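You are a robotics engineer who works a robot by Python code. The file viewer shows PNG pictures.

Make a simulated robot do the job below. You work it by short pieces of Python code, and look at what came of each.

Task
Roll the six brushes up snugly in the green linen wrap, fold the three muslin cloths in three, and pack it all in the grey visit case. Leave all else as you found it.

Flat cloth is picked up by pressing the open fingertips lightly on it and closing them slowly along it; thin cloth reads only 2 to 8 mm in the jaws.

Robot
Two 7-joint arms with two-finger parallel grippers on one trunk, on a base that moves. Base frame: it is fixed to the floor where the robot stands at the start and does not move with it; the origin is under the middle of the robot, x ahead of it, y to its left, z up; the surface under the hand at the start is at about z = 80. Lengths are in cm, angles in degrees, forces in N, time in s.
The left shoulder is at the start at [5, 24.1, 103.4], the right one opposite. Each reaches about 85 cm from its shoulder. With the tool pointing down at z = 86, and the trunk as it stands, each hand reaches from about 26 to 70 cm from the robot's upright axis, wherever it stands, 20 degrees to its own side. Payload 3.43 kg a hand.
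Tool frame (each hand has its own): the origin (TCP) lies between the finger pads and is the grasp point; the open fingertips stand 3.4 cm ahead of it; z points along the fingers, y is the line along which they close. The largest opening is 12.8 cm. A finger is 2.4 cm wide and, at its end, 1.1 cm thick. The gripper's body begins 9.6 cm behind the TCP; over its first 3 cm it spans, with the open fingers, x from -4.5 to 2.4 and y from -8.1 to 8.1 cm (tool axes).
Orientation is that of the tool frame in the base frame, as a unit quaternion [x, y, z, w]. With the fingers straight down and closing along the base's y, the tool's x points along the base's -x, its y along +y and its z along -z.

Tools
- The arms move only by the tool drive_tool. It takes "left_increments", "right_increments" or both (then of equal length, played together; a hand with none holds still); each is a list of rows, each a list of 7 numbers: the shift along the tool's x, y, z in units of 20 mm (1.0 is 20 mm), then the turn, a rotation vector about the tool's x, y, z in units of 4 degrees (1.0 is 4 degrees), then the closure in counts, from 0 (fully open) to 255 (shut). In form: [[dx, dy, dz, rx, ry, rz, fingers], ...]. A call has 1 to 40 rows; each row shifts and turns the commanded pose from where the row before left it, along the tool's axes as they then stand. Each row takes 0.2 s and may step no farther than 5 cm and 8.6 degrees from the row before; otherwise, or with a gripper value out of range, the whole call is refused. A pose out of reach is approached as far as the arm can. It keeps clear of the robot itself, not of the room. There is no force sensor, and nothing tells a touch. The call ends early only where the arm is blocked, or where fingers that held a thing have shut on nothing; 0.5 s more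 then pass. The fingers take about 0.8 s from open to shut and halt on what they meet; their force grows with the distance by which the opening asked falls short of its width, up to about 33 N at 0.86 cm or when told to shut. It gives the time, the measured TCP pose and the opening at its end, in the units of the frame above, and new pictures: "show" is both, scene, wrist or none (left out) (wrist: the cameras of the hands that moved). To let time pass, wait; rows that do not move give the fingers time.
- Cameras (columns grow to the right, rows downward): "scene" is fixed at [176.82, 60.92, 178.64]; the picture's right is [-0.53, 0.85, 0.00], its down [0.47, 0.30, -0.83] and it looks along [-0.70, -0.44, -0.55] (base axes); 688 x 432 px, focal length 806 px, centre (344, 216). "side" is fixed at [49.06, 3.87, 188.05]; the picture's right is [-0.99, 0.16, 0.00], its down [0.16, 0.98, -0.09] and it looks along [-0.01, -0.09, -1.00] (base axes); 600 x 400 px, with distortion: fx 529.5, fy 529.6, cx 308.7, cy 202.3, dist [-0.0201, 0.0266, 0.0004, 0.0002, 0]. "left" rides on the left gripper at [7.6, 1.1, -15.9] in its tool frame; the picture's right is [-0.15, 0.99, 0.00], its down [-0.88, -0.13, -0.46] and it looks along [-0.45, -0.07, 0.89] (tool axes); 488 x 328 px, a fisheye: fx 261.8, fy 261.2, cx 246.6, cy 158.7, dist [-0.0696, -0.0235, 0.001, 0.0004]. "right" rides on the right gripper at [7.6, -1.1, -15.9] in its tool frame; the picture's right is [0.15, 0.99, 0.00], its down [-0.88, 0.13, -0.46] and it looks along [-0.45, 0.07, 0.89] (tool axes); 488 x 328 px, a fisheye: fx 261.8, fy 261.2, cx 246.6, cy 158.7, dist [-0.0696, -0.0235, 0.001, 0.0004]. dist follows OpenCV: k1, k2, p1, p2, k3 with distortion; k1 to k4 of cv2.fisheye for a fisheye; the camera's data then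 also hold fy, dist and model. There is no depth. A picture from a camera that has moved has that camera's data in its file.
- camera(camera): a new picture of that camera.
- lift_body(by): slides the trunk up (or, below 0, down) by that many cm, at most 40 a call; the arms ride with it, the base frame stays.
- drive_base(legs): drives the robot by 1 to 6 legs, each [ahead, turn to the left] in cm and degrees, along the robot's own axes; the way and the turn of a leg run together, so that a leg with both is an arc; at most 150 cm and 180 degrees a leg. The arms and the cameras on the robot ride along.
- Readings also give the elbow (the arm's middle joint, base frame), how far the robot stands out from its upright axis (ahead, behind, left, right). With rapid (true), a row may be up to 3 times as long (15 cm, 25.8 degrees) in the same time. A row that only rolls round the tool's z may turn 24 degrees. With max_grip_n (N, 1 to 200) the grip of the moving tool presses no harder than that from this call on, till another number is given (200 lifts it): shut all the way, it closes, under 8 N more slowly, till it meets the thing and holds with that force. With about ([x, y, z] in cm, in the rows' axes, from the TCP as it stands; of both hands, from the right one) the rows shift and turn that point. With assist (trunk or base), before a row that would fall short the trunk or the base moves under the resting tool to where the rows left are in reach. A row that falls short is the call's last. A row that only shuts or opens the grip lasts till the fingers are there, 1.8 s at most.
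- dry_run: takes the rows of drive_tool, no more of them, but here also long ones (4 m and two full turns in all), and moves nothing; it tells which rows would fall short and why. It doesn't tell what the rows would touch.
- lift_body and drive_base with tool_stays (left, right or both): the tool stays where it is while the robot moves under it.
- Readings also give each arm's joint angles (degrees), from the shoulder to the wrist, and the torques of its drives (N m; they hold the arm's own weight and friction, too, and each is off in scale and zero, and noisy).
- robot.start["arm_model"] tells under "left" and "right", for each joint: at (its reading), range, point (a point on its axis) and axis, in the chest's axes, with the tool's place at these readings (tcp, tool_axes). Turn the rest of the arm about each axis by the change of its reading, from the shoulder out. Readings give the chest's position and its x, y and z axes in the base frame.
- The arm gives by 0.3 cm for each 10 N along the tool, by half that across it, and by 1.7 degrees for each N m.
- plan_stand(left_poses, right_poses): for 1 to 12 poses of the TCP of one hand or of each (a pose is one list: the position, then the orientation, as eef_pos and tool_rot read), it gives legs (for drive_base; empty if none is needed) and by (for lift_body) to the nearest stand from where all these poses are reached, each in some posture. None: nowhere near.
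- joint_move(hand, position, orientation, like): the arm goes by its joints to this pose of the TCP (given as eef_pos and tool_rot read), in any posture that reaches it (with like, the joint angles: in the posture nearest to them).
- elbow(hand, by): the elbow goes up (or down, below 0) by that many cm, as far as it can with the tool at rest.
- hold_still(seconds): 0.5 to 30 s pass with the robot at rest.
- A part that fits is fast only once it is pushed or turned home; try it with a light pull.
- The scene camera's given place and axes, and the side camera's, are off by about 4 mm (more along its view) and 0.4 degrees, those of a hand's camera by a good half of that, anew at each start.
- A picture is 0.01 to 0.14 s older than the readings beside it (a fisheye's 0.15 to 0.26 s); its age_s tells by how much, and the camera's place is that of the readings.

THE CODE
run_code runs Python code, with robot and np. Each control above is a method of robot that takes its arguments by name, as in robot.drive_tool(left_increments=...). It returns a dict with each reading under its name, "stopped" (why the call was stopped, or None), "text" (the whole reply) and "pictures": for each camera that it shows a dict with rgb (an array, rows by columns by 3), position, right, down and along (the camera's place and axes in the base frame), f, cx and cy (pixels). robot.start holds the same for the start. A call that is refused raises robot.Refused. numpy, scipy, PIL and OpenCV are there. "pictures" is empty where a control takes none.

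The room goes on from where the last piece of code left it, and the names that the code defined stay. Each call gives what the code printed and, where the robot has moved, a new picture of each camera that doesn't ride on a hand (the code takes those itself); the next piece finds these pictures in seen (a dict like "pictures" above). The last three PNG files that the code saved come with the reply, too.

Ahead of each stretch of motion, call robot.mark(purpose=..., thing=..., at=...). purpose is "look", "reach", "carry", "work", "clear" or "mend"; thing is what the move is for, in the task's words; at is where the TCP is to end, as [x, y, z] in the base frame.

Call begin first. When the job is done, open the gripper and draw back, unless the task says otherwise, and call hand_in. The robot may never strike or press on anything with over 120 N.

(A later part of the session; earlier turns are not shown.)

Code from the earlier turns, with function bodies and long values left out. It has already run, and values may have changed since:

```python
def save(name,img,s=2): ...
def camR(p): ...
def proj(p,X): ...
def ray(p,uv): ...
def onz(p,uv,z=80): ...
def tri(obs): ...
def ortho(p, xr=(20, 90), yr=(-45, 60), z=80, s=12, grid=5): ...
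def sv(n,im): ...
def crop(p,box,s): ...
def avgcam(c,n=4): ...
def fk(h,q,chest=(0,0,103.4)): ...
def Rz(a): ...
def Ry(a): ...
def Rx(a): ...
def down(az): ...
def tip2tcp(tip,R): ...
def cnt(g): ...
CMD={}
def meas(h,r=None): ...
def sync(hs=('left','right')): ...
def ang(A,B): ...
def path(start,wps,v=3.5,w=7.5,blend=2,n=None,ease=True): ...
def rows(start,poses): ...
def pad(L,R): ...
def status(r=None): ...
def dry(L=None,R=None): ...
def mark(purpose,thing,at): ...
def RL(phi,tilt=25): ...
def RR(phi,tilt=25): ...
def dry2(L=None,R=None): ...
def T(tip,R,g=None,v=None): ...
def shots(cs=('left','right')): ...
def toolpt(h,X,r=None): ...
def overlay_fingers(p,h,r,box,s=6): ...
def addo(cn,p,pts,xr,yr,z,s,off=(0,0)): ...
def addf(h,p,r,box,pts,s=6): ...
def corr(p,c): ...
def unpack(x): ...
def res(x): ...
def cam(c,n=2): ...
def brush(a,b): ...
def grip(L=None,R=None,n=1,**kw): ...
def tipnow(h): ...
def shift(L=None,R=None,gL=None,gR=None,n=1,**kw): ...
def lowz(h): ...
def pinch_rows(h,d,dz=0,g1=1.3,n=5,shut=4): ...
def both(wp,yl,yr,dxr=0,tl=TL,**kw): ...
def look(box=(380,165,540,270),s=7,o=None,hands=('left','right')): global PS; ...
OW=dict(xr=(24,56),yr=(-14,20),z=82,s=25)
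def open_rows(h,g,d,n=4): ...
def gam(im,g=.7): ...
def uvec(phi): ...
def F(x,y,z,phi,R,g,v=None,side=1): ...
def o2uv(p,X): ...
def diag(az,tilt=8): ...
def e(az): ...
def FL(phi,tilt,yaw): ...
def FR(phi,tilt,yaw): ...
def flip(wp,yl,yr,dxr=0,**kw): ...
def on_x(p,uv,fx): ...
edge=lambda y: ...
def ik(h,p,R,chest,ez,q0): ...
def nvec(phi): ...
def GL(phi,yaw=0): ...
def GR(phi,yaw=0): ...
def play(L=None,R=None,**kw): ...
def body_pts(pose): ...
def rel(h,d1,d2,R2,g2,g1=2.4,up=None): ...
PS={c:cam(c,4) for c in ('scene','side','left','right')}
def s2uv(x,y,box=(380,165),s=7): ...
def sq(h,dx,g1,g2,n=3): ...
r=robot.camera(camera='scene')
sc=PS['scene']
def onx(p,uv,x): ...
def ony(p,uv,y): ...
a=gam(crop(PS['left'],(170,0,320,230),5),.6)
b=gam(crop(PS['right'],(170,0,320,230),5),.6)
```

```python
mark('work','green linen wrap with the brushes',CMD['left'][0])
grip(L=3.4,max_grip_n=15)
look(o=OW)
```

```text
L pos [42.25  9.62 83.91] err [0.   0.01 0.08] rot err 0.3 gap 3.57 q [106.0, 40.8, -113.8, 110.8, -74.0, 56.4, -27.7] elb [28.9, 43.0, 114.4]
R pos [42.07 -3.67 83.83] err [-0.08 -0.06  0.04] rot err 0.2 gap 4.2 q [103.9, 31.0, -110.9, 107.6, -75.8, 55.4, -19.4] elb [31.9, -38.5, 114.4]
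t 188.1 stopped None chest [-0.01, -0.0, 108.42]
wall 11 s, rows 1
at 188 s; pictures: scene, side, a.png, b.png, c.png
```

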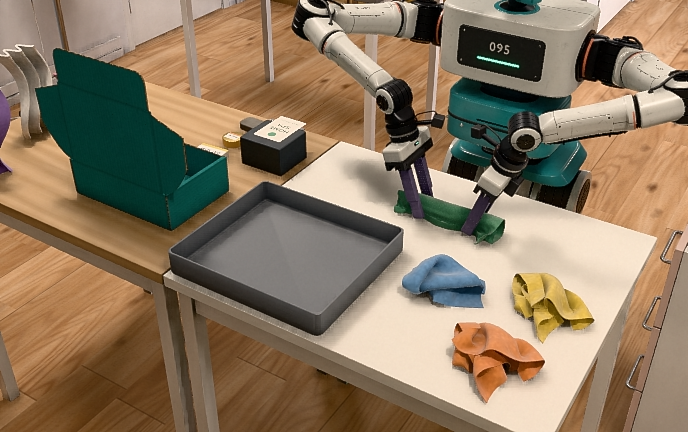

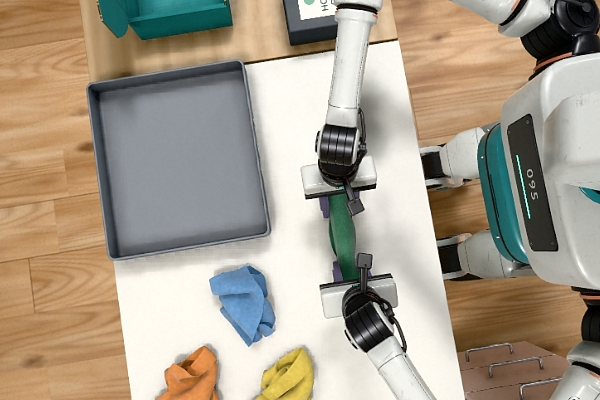

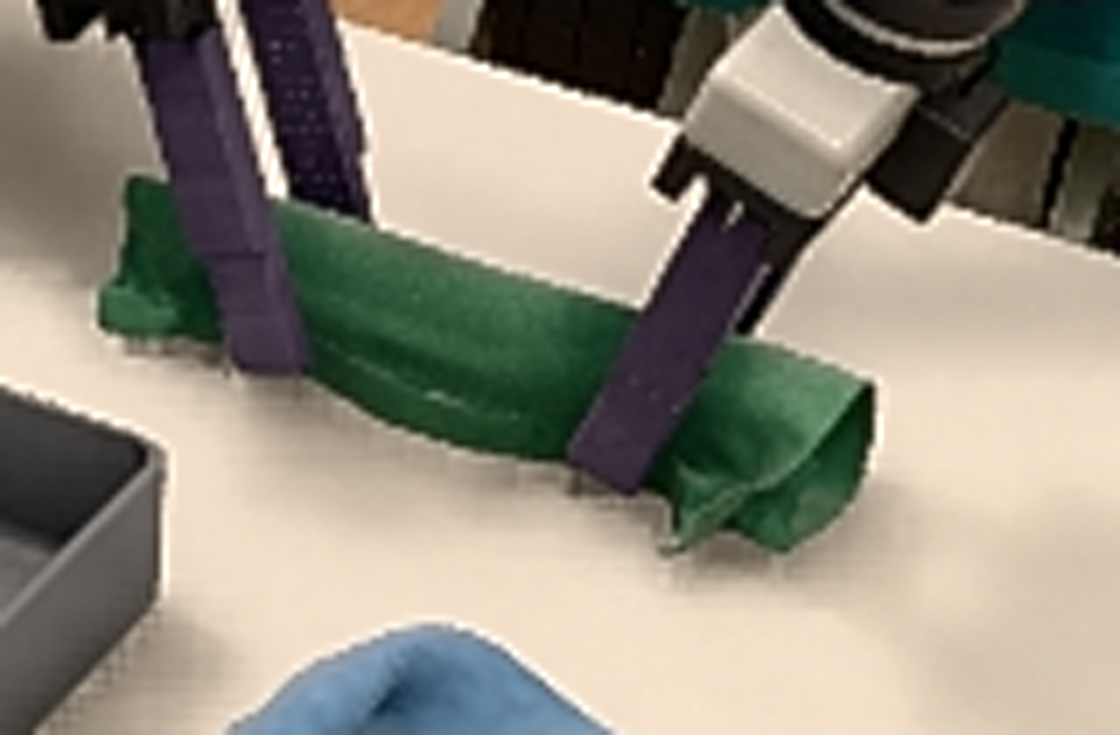

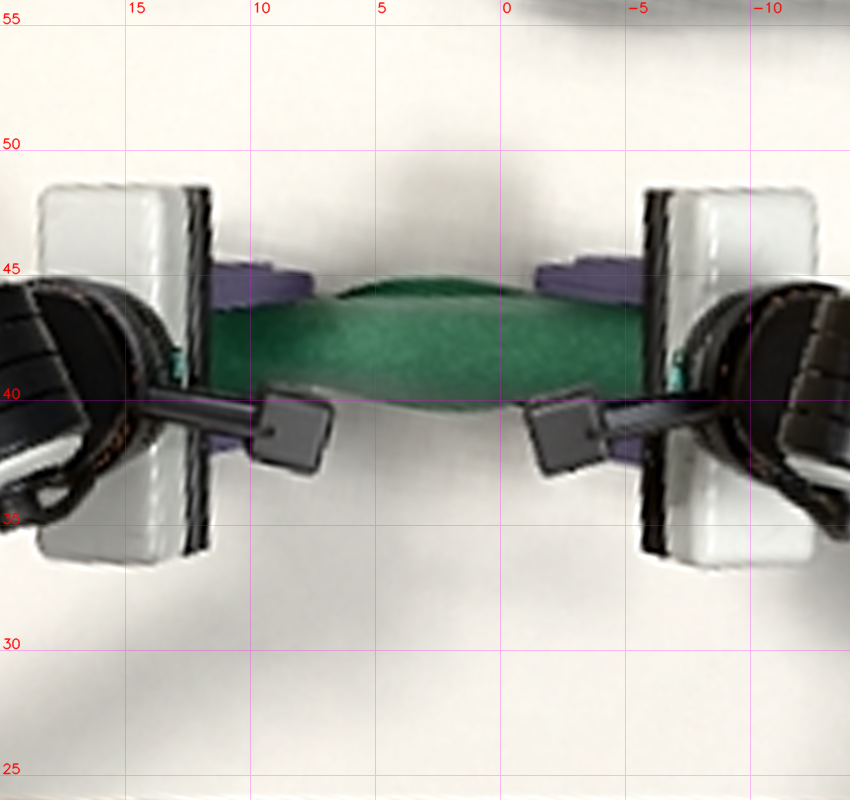

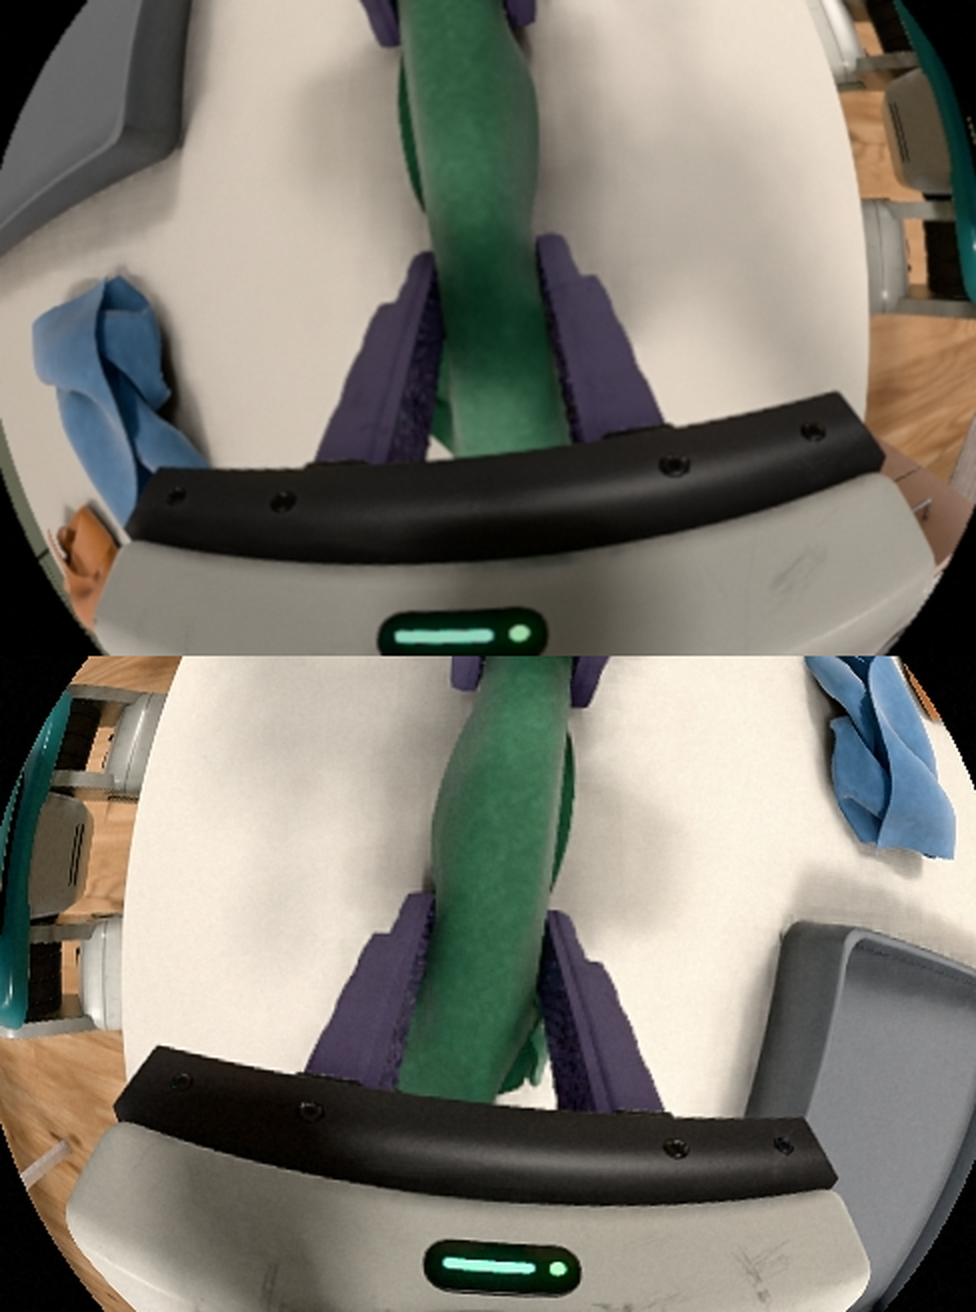

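```python
p,Rm,g0=CMD['right']
R=[(p,Rm,6.6),(p+[.35,0,.3],Rm,6.6),(p+[.8,0,1.2],Rm,6.6),(p+[.9,0,2.2],Rm,6.6)]
mark('work','green linen wrap with the brushes',R[-1][0])
play(None,R,max_grip_n=200)
look(o=OW)
```

```text
L pos [42.25  9.63 83.9 ] err [0.   0.02 0.07] rot err 0.3 gap 3.55 q [106.0, 40.8, -113.8, 110.7, -74.0, 56.4, -27.7] elb [28.9, 43.0, 114.4]
R pos [42.97 -3.72 86.  ] err [-0.08 -0.11  0.01] rot err 0.2 gap 6.61 q [105.3, 31.0, -108.8, 105.6, -72.8, 58.4, -21.4] elb [31.7, -38.5, 115.1]
t 189.8 stopped None chest [-0.01, -0.01, 108.42]
wall 18 s, rows 4
at 190 s; pictures: scene, side, a.png, b.png, c.png
```

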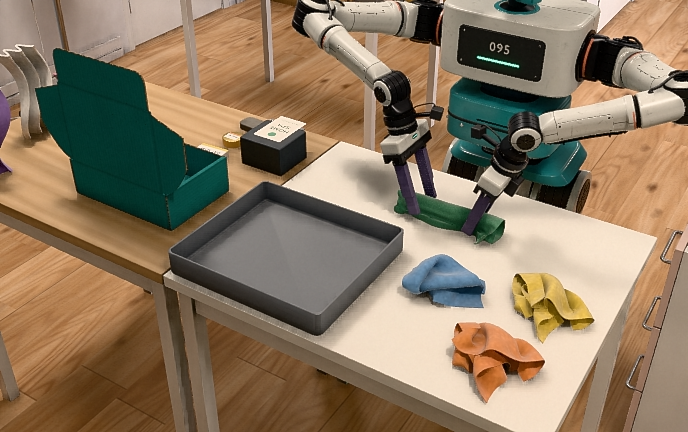

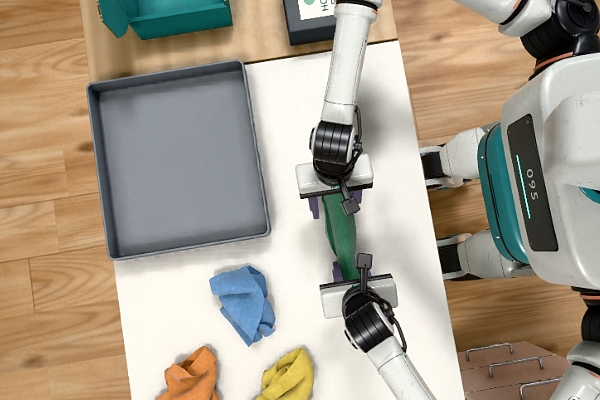

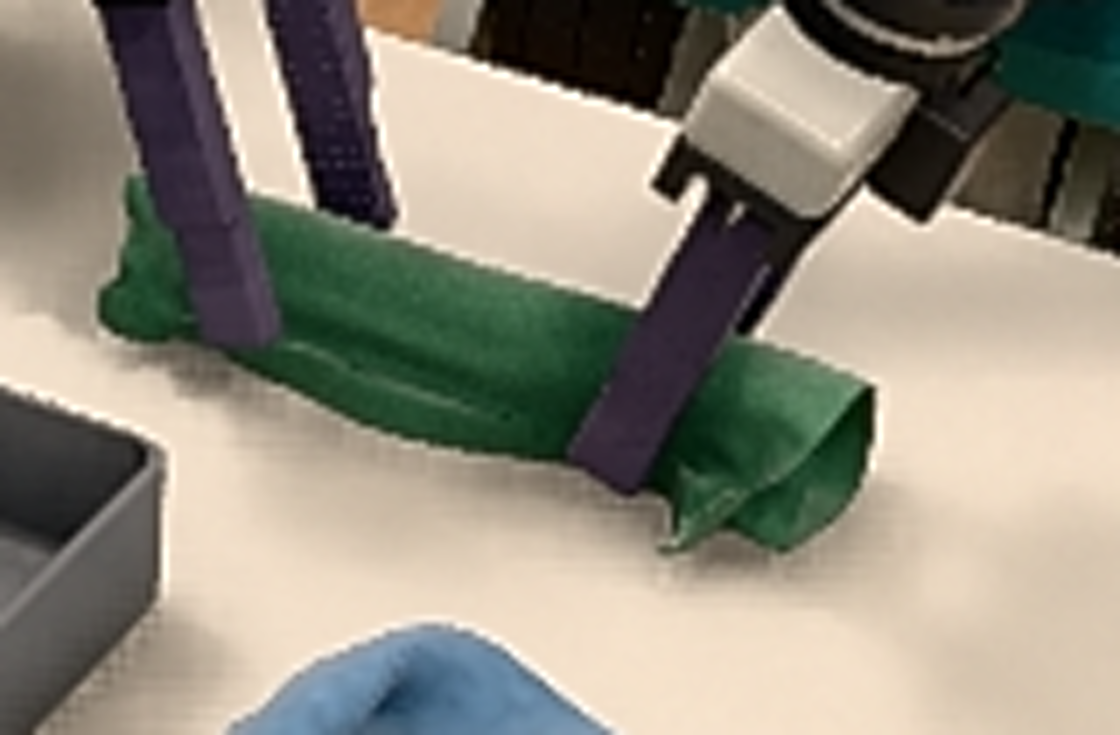

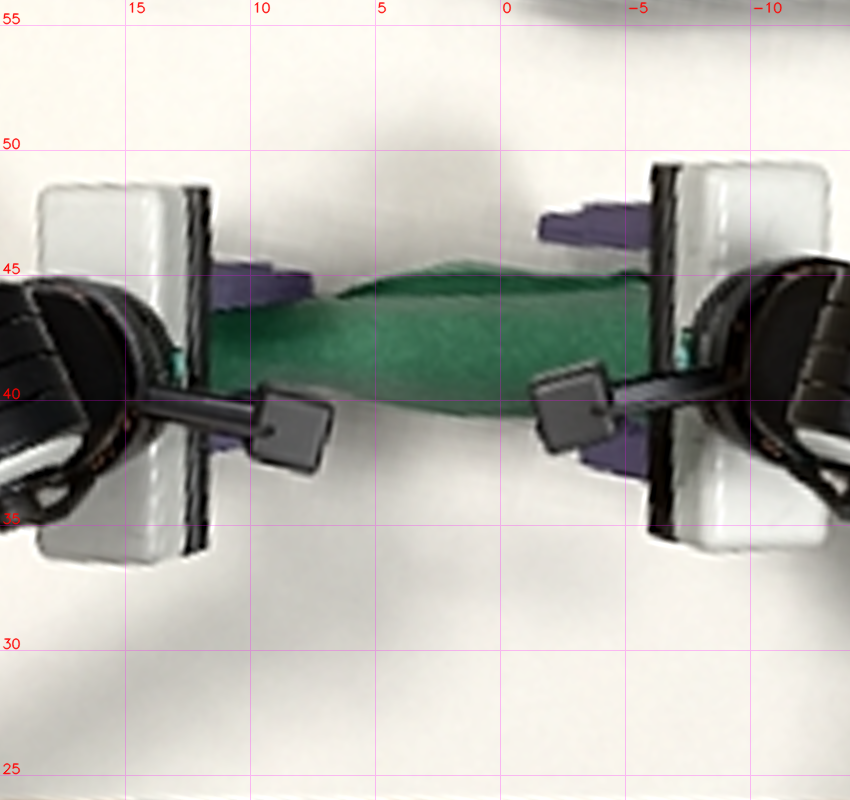

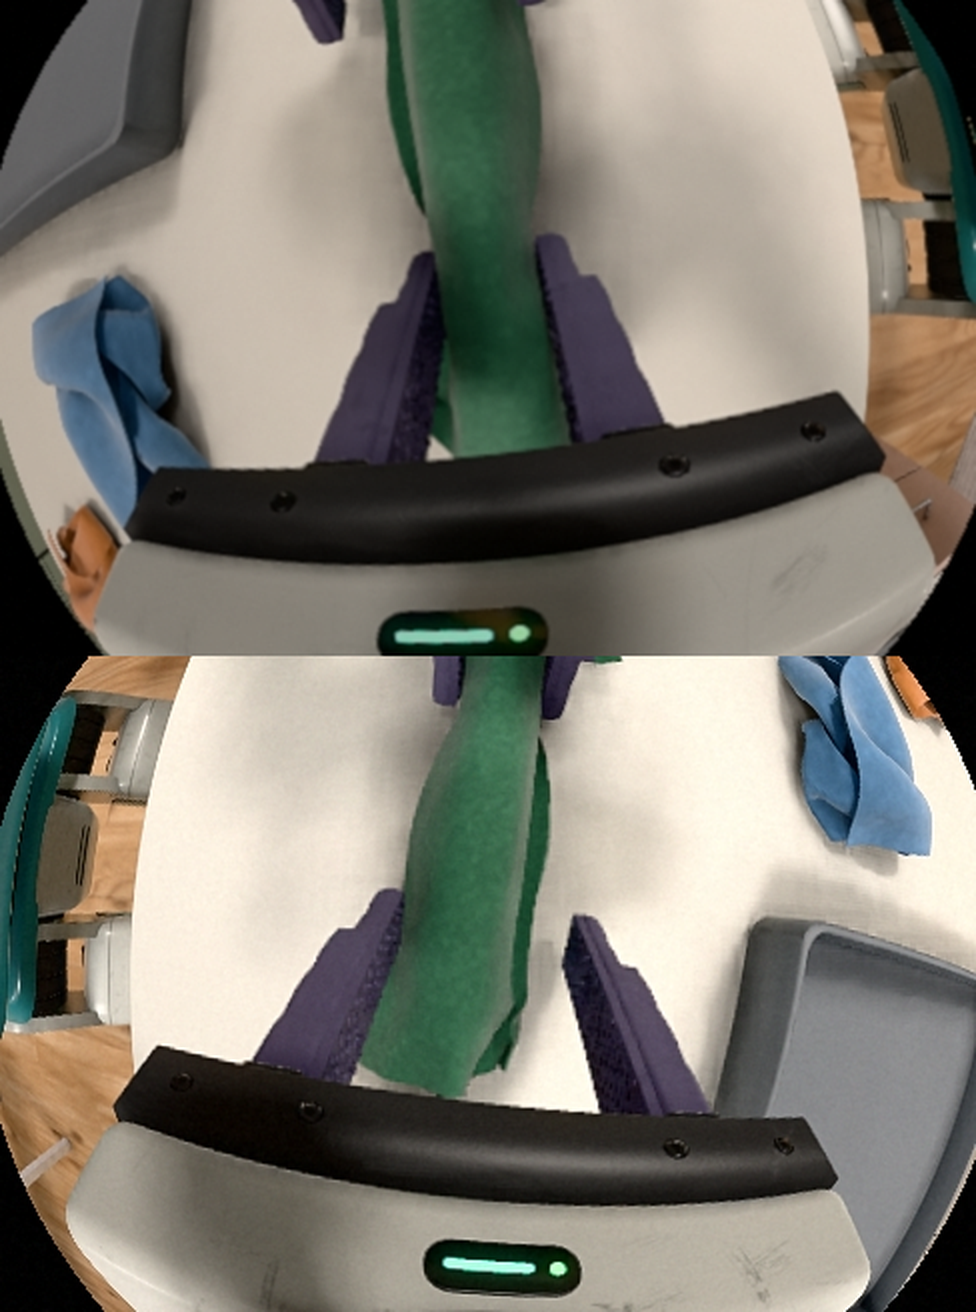

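```python
def fpts(pose):
    p,R,g=pose[:3]; return np.array([p+R@[sx*1.2,sy*(g/2+k),3.4] for sx in(1,-1) for sy in(1,-1) for k in(0,1.1)])
def farpad(xf,y,zlow,R,g,v=None):
    "pose whose far pad is at xf and whose lowest fingertip corner is at zlow"
    p=tip2tcp((xf-g/2,y,80),R); p=p+[0,0,zlow-fpts((p,R,g))[:,2].min()]
    return (p,R,g)+((v,) if v else ())
Rq=FR(3,19,0); y=-2.2
R=path(CMD['right'],[farpad(46.0,y,81.3,Rq,8.4,.7),farpad(44.35,y,81.1,Rq,8.4,.7),farpad(44.3,y,79.97,Rq,8.4,.45)],blend=1)
R+=[R[-1]]
R+=path(R[-1],[farpad(47.8,y+.4,79.97,Rq,8.4,.55)],blend=1)
r=dry(None,R)
if 'every row' in r['text']:
    mark('work','green linen wrap (tail end)',R[-1][0]); play(None,R); print(lowz('right')); look(o=OW)
```

```text
17 rows; every row is in reach
L pos [42.26  9.63 83.9 ] err [0.01 0.02 0.07] rot err 0.3 gap 3.55 q [106.1, 40.8, -113.7, 110.8, -73.9, 56.6, -27.7] elb [28.9, 43.0, 114.4]
R pos [43.66 -3.01 83.89] err [-0.11 -0.1   0.04] rot err 0.2 gap 8.4 q [102.5, 28.4, -109.6, 100.7, -70.6, 58.2, -24.5] elb [32.7, -37.2, 113.7]
t 193.4 stopped None chest [-0.0, -0.0, 108.32]
wall 33 s, rows 17
[np.float64(80.02), np.float64(80.5)]
at 193 s; pictures: scene, side, a.png, b.png, c.png
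```

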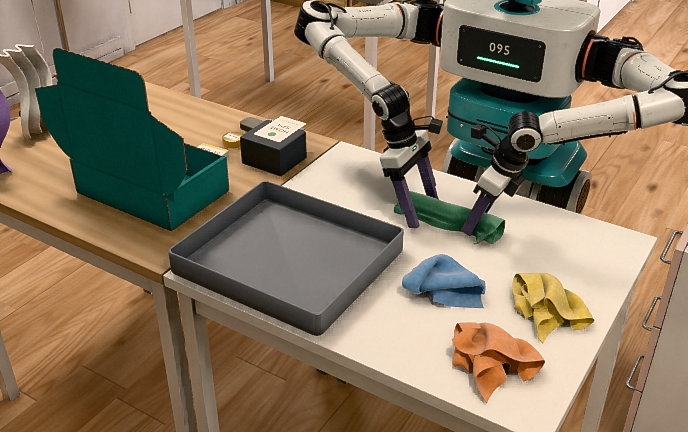

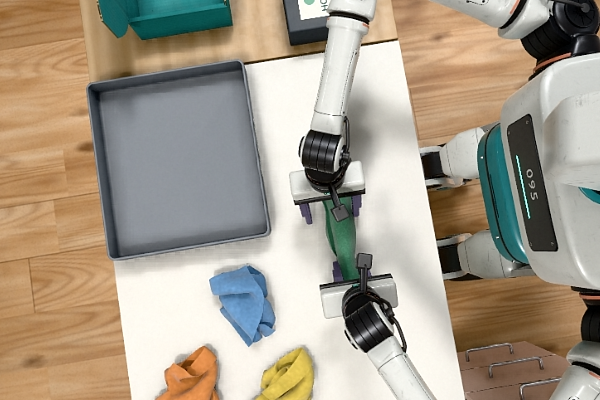

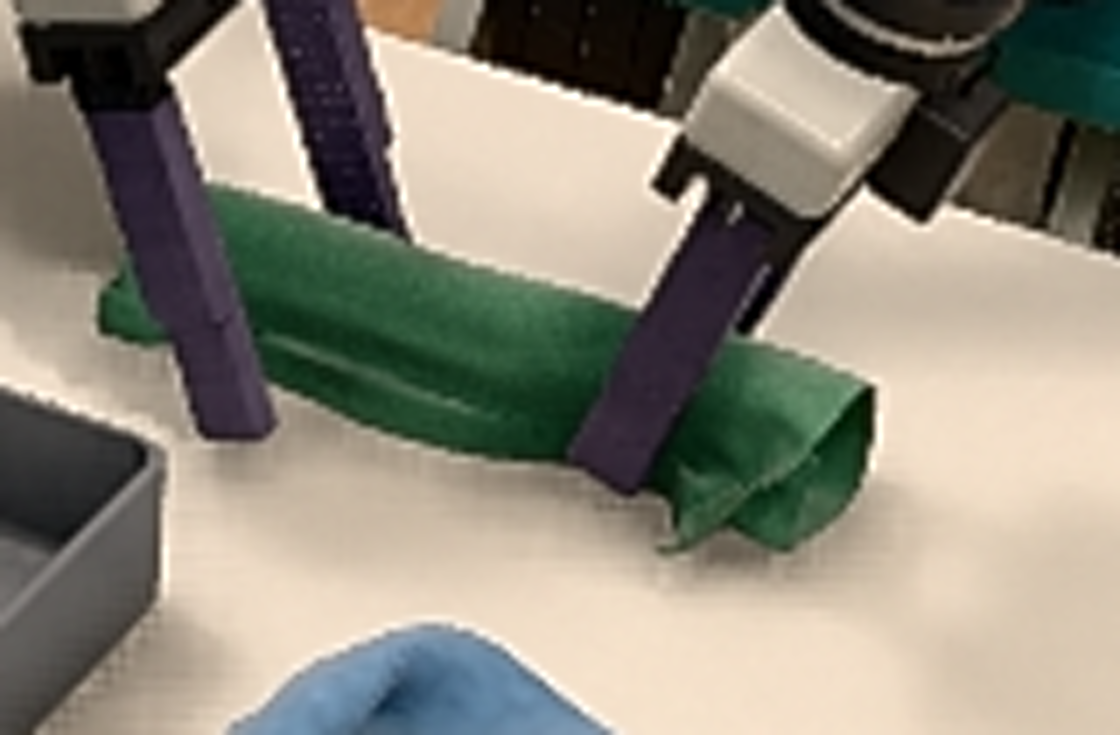

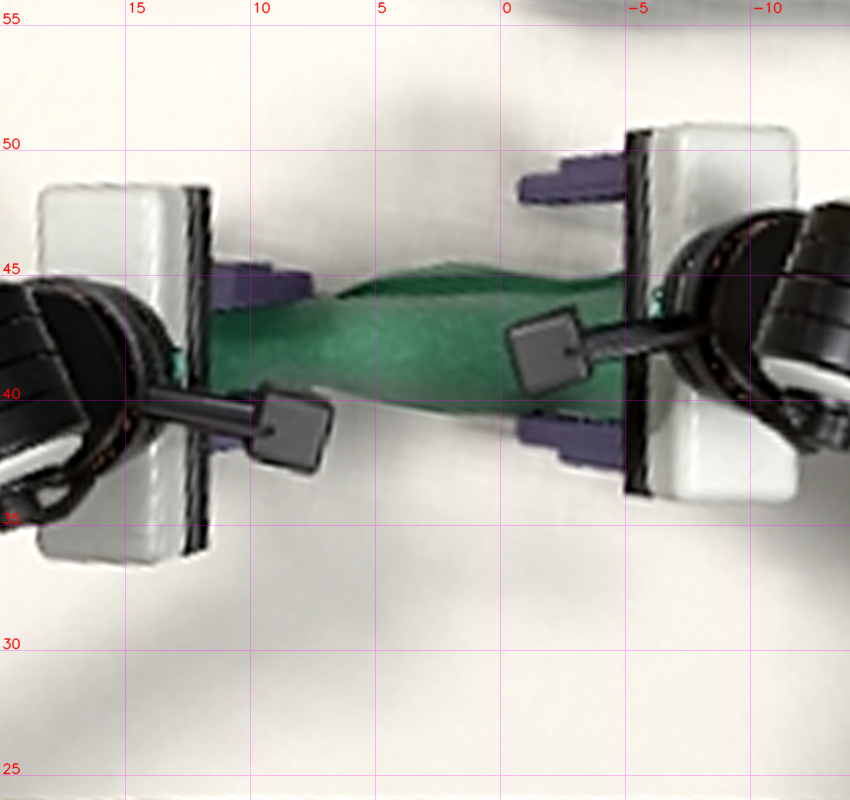

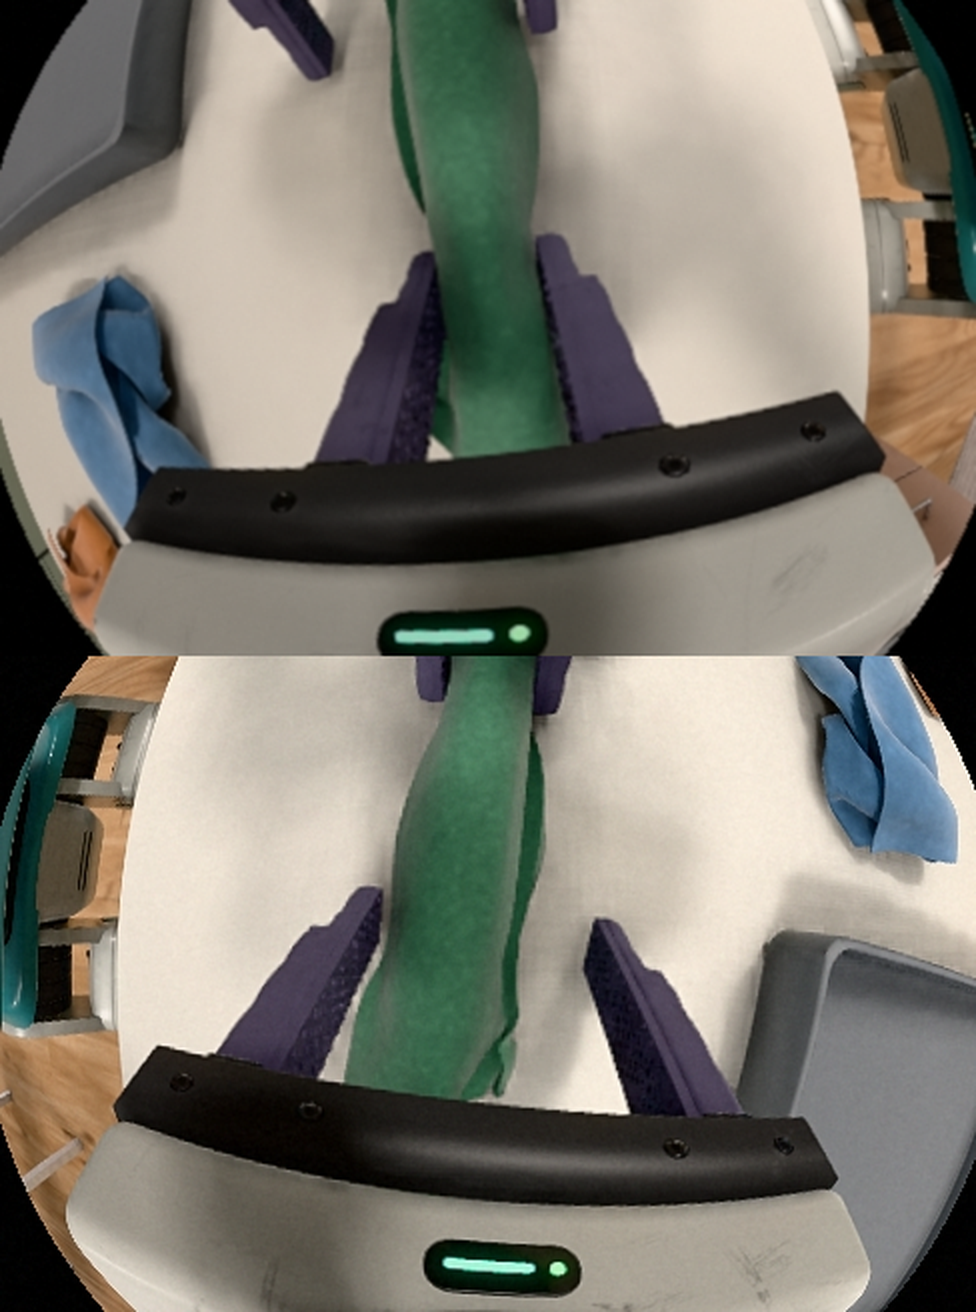

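```python
Rq=FR(3,8,0)
R=path(CMD['right'],[farpad(47.2,-2.6,83.6,FR(3,17,0),8.4),farpad(45.4,-8.6,84.6,Rq,8.4)],v=1.8,blend=2)
r=dry(None,R)
if 'every row' in r['text']:
    mark('reach','green linen wrap (tail corner)',R[-1][0]); play(None,R); look(o=OW)
    sv('a.png',gam(crop(PS['scene'],(385,175,450,225),16),.6)); sv('b.png',gam(crop(PS['right'],(170,60,330,220),6),.6))
```

```text
8 rows; every row is in reach
L pos [42.25  9.63 83.91] err [0.   0.02 0.08] rot err 0.3 gap 3.55 q [106.1, 40.8, -113.7, 110.8, -73.9, 56.5, -27.7] elb [28.9, 43.0, 114.4]
R pos [41.25 -9.26 88.41] err [-0.13 -0.19  0.  ] rot err 0.2 gap 8.4 q [112.5, 32.8, -111.0, 107.5, -68.3, 70.3, -22.3] elb [30.3, -39.4, 118.0]
t 195.4 stopped None chest [-0.01, -0.01, 108.36]
wall 24 s, rows 8
at 195 s; pictures: scene, side, c.png, a.png, b.png
```

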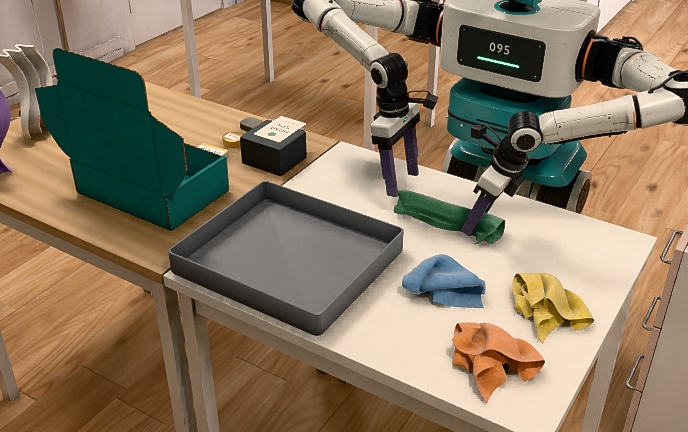

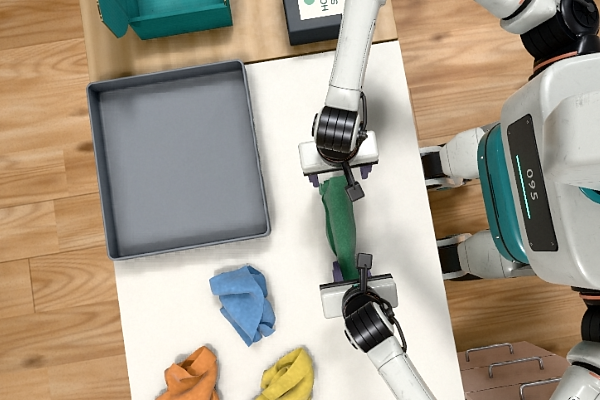

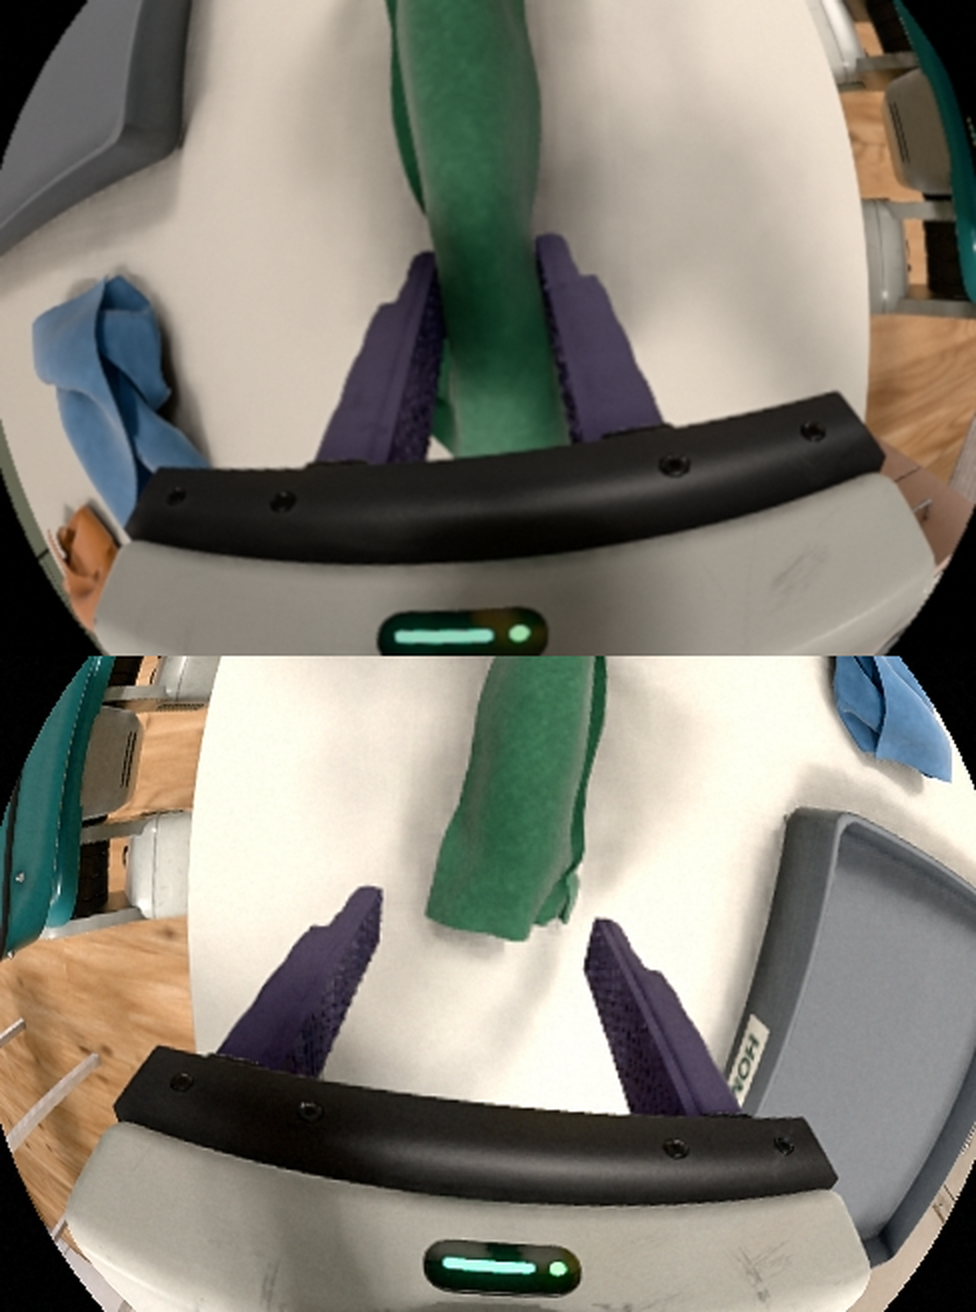

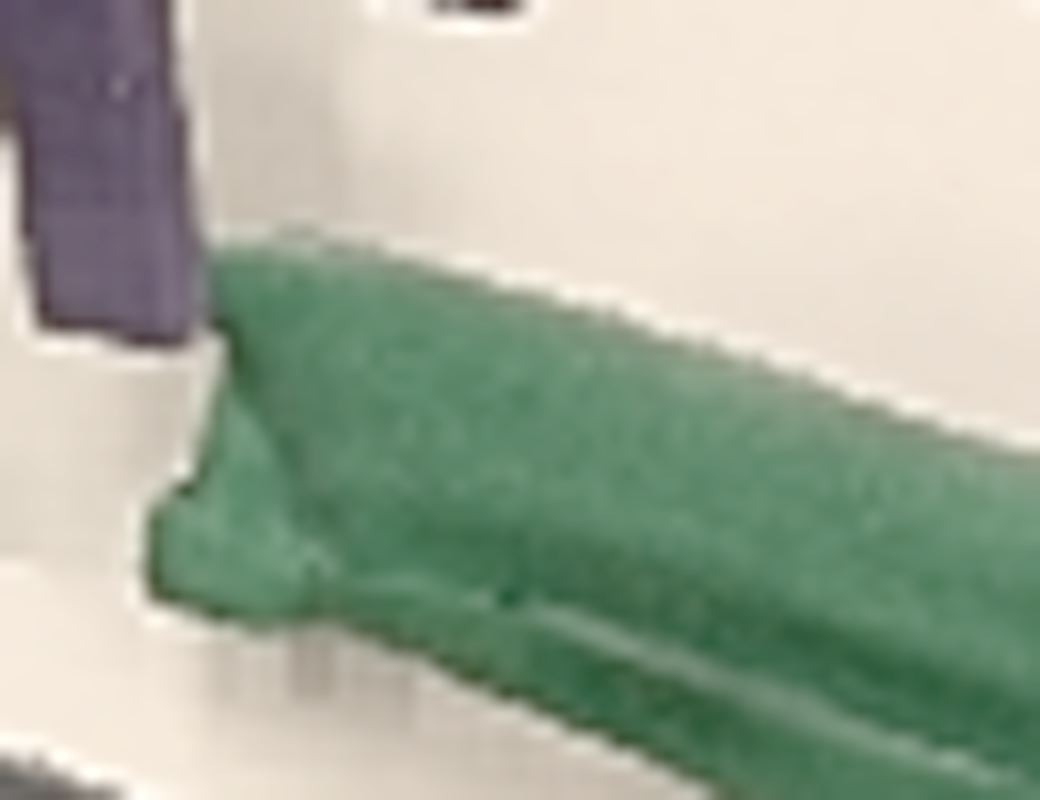

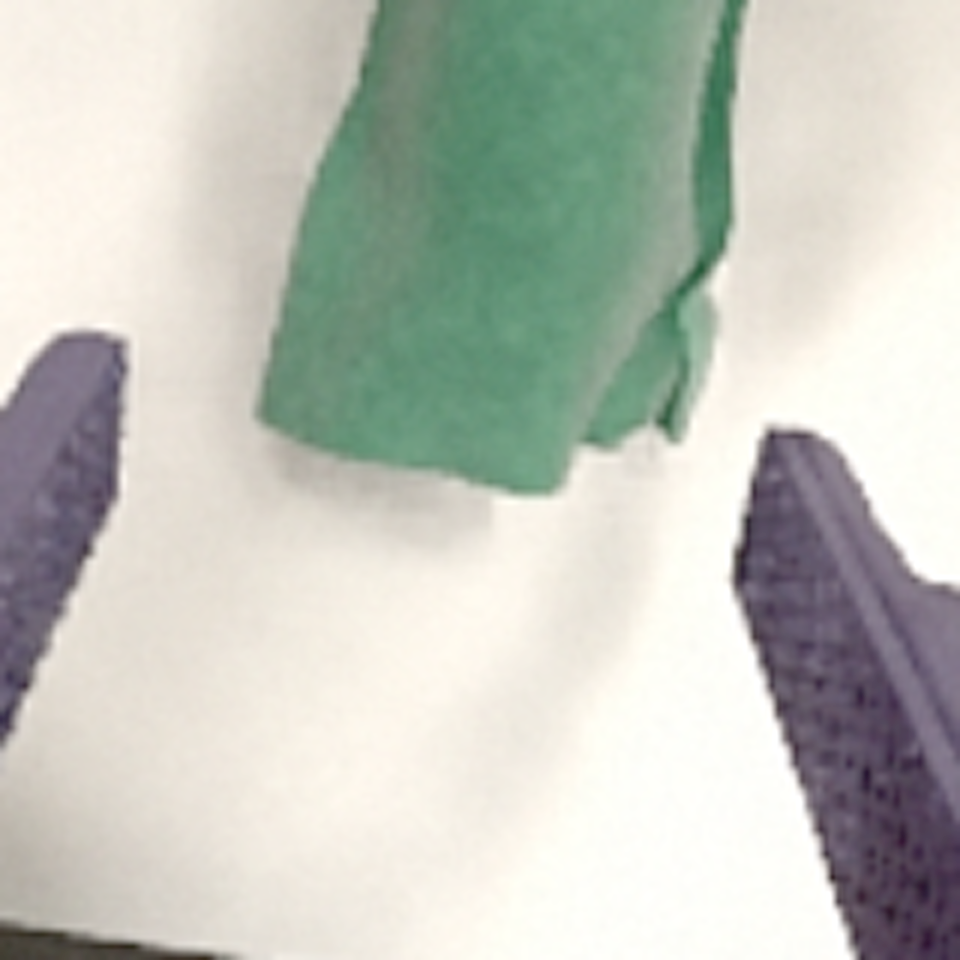

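```python
def U(box,s): return lambda x,y:(box[0]+(x+.5)/s-.5, box[1]+(y+.5)/s-.5)
us=U((385,175),16); ur=U((170,60),6); sc=PS['scene']; rc=PS['right']
for nm,a,b in [('tab end low',(150,570),(680,442)),('tab end top',(160,505),(658,420)),('tab inner low',(270,628),(716,318)),('notch',(330,600),(715,265)),('ledge end',(228,390),(590,442)),('shoulder',(212,262),(550,492))]:
    X,er=tri([(sc,us(*a)),(rc,ur(*b))]); print(nm,X.round(1),er)
sv('a.png',gam(ortho(PS['side'],xr=(35,50),yr=(-13,3),z=81.5,s=60,grid=1),.6))
```

```text
tab end low [44.9 -8.9 80.5] [0.23, 0.23]
tab end top [44.5 -8.7 81.3] [0.06, 0.06]
tab inner low [45.2 -6.8 80.4] [0.18, 0.18]
notch [44.9 -5.9 81. ] [0.1, 0.1]
ledge end [43.2 -8.7 82.6] [0.21, 0.21]
shoulder [42.7 -9.2 84.2] [0.13, 0.13]
at 195 s; pictures: a.png
```

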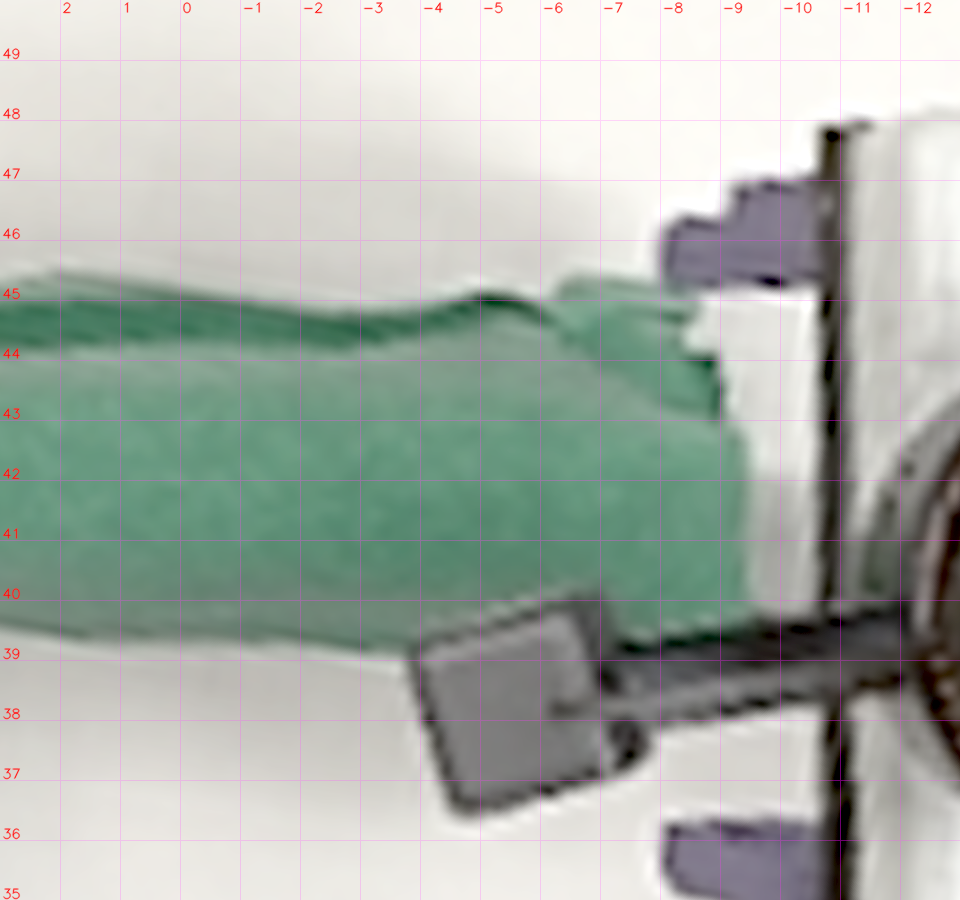

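```python
Rq=FR(0,60,0)
R=path(CMD['right'],[T((43.0,-11.5,86),FR(0,35,0),6),T((43.7,-13.0,85.0),Rq,4.0)],v=2,w=7)
r=dry(None,R)
if 'every row' in r['text']:
    mark('reach','green linen wrap (tail corner)',R[-1][0]); play(None,R); look(o=OW)
    sv('a.png',gam(crop(PS['right'],(190,70,310,190),8),.6)); sv('b.png',gam(ortho(PS['side'],xr=(35,50),yr=(-16,3),z=82.5,s=50,grid=1),.6))
```

```text
10 rows; every row is in reach
L pos [42.26  9.63 83.91] err [0.01 0.02 0.08] rot err 0.3 gap 3.55 q [106.1, 40.8, -113.7, 110.8, -73.9, 56.5, -27.7] elb [28.9, 43.0, 114.4]
R pos [ 43.68 -16.1   86.73] err [-0.02 -0.16  0.03] rot err 0.2 gap 4.12 q [80.0, 66.9, -95.3, 101.4, -34.7, 52.6, -84.2] elb [18.8, -51.8, 105.7]
t 197.8 stopped None chest [-0.01, -0.01, 108.36]
wall 32 s, rows 10
at 198 s; pictures: scene, side, c.png, a.png, b.png
```

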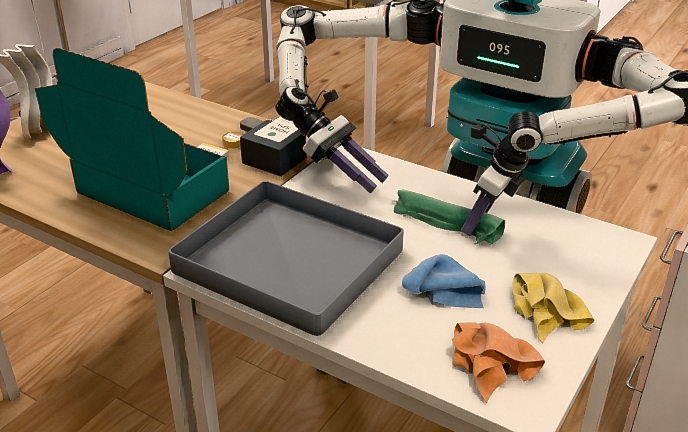

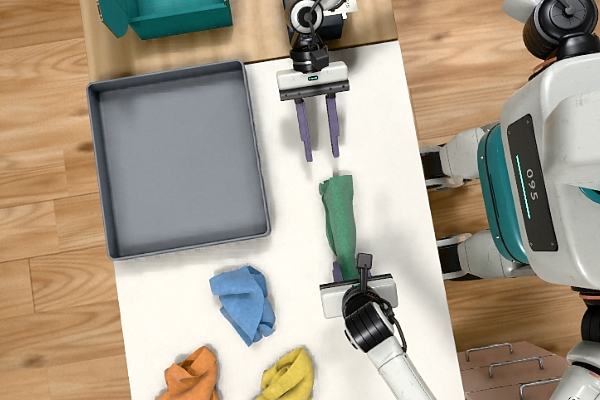

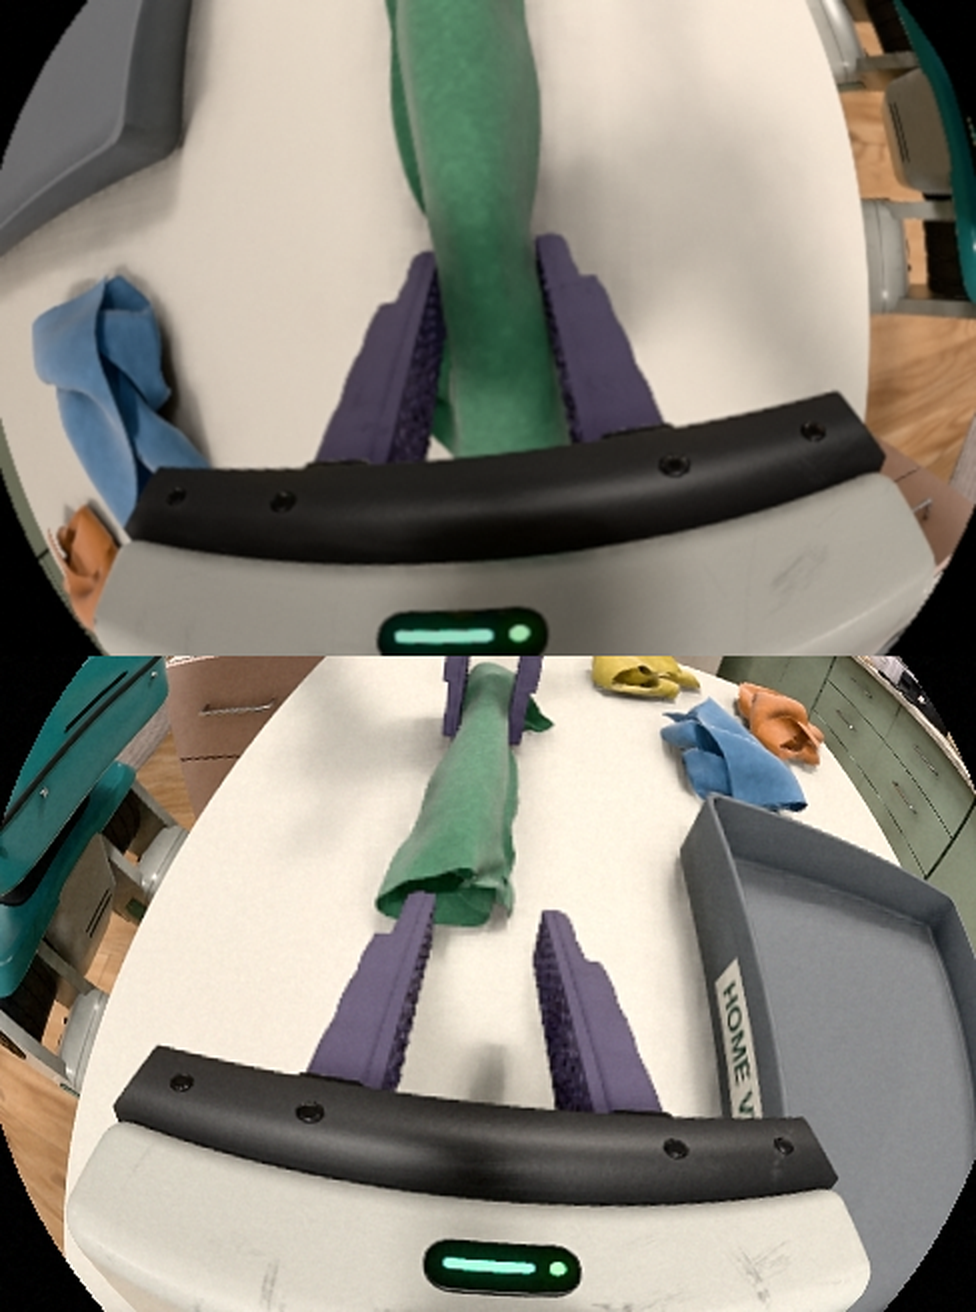

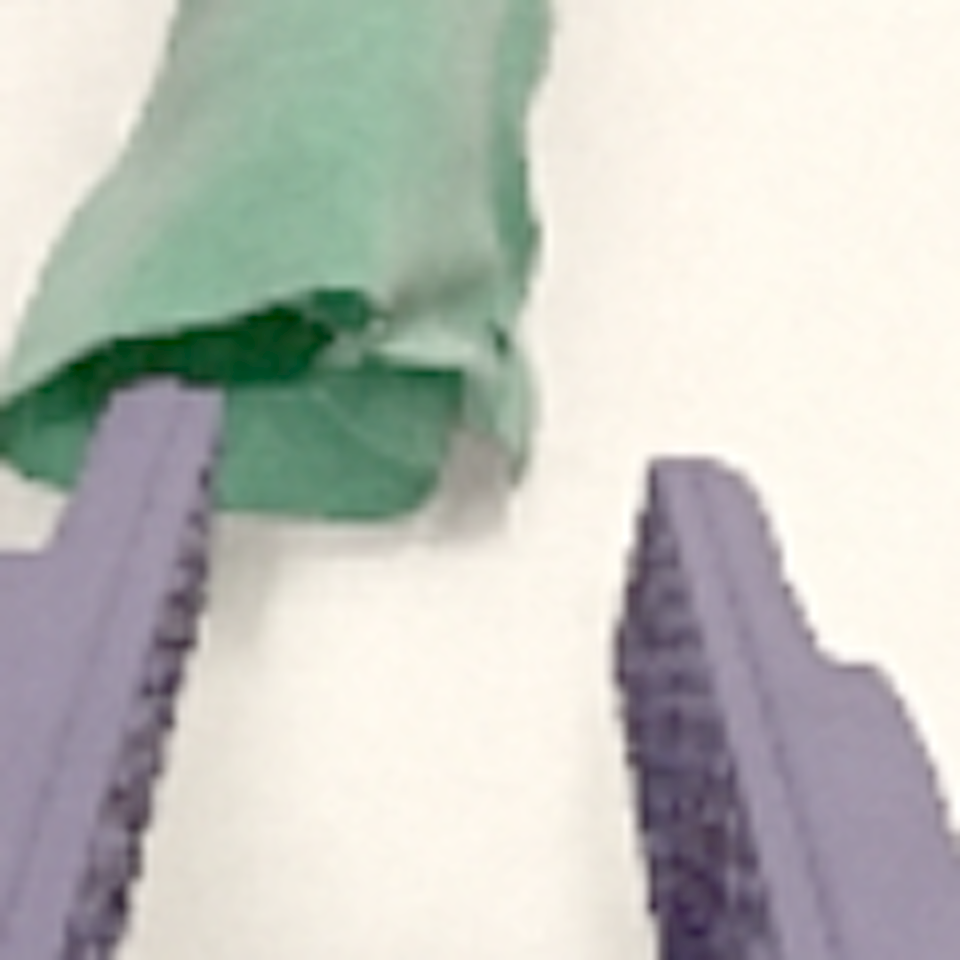

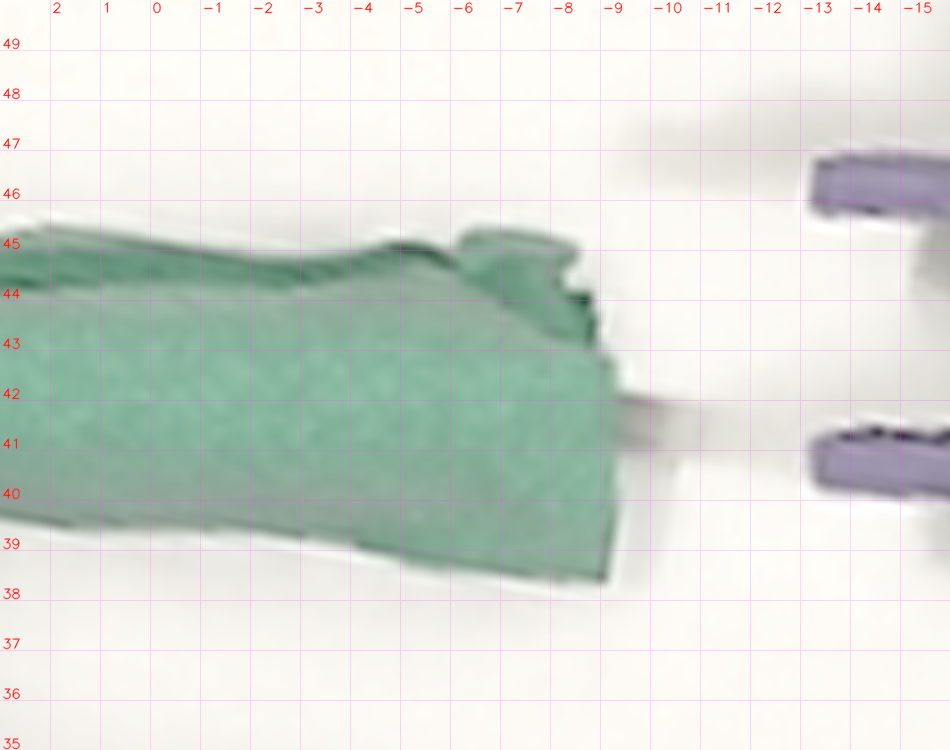

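```python
ur=U((190,70),8); rc=PS['right']
for nm,uv,y in [('near',(0,420),-9.1),('arch1',(110,345),-9.3),('arch2',(230,320),-9.3),('archtop',(345,290),-9.3),('tailwall',(380,325),-9.0),('ledge0',(365,358),-8.8),('ledge1',(468,368),-8.4),('tabend',(518,482),-8.6),('flap a',(305,318),-8.5),('flap b',(335,362),-8.9),('fold low',(420,508),-9.0),('fold up',(460,400),-8.5),('bottom',(300,518),-9)]:
    print(nm,ony(rc,ur(*uv),y).round(1))
print(onz(rc,ur(300,518),80.15),onz(rc,ur(420,508),80.2))
sv('a.png',gam(crop(cam('right',4),(200,95,265,145),16),.8))
```

```text
near [38.3 -9.1 81. ]
arch1 [39.8 -9.3 83. ]
arch2 [41.2 -9.3 83.7]
archtop [42.5 -9.3 84.4]
tailwall [43.  -9.  83.6]
ledge0 [42.9 -8.8 82.7]
ledge1 [44.2 -8.4 82.4]
tabend [45.1 -8.6 80.5]
flap a [42.1 -8.5 83. ]
flap b [42.5 -8.9 82.7]
fold low [43.9 -9.  80.2]
fold up [44.2 -8.5 81.9]
bottom [42.3 -9.  79.6]
[42.3417788 -9.4143038 80.15     ] [43.89655843 -9.03044637 80.2       ]
at 198 s; pictures: a.png
```

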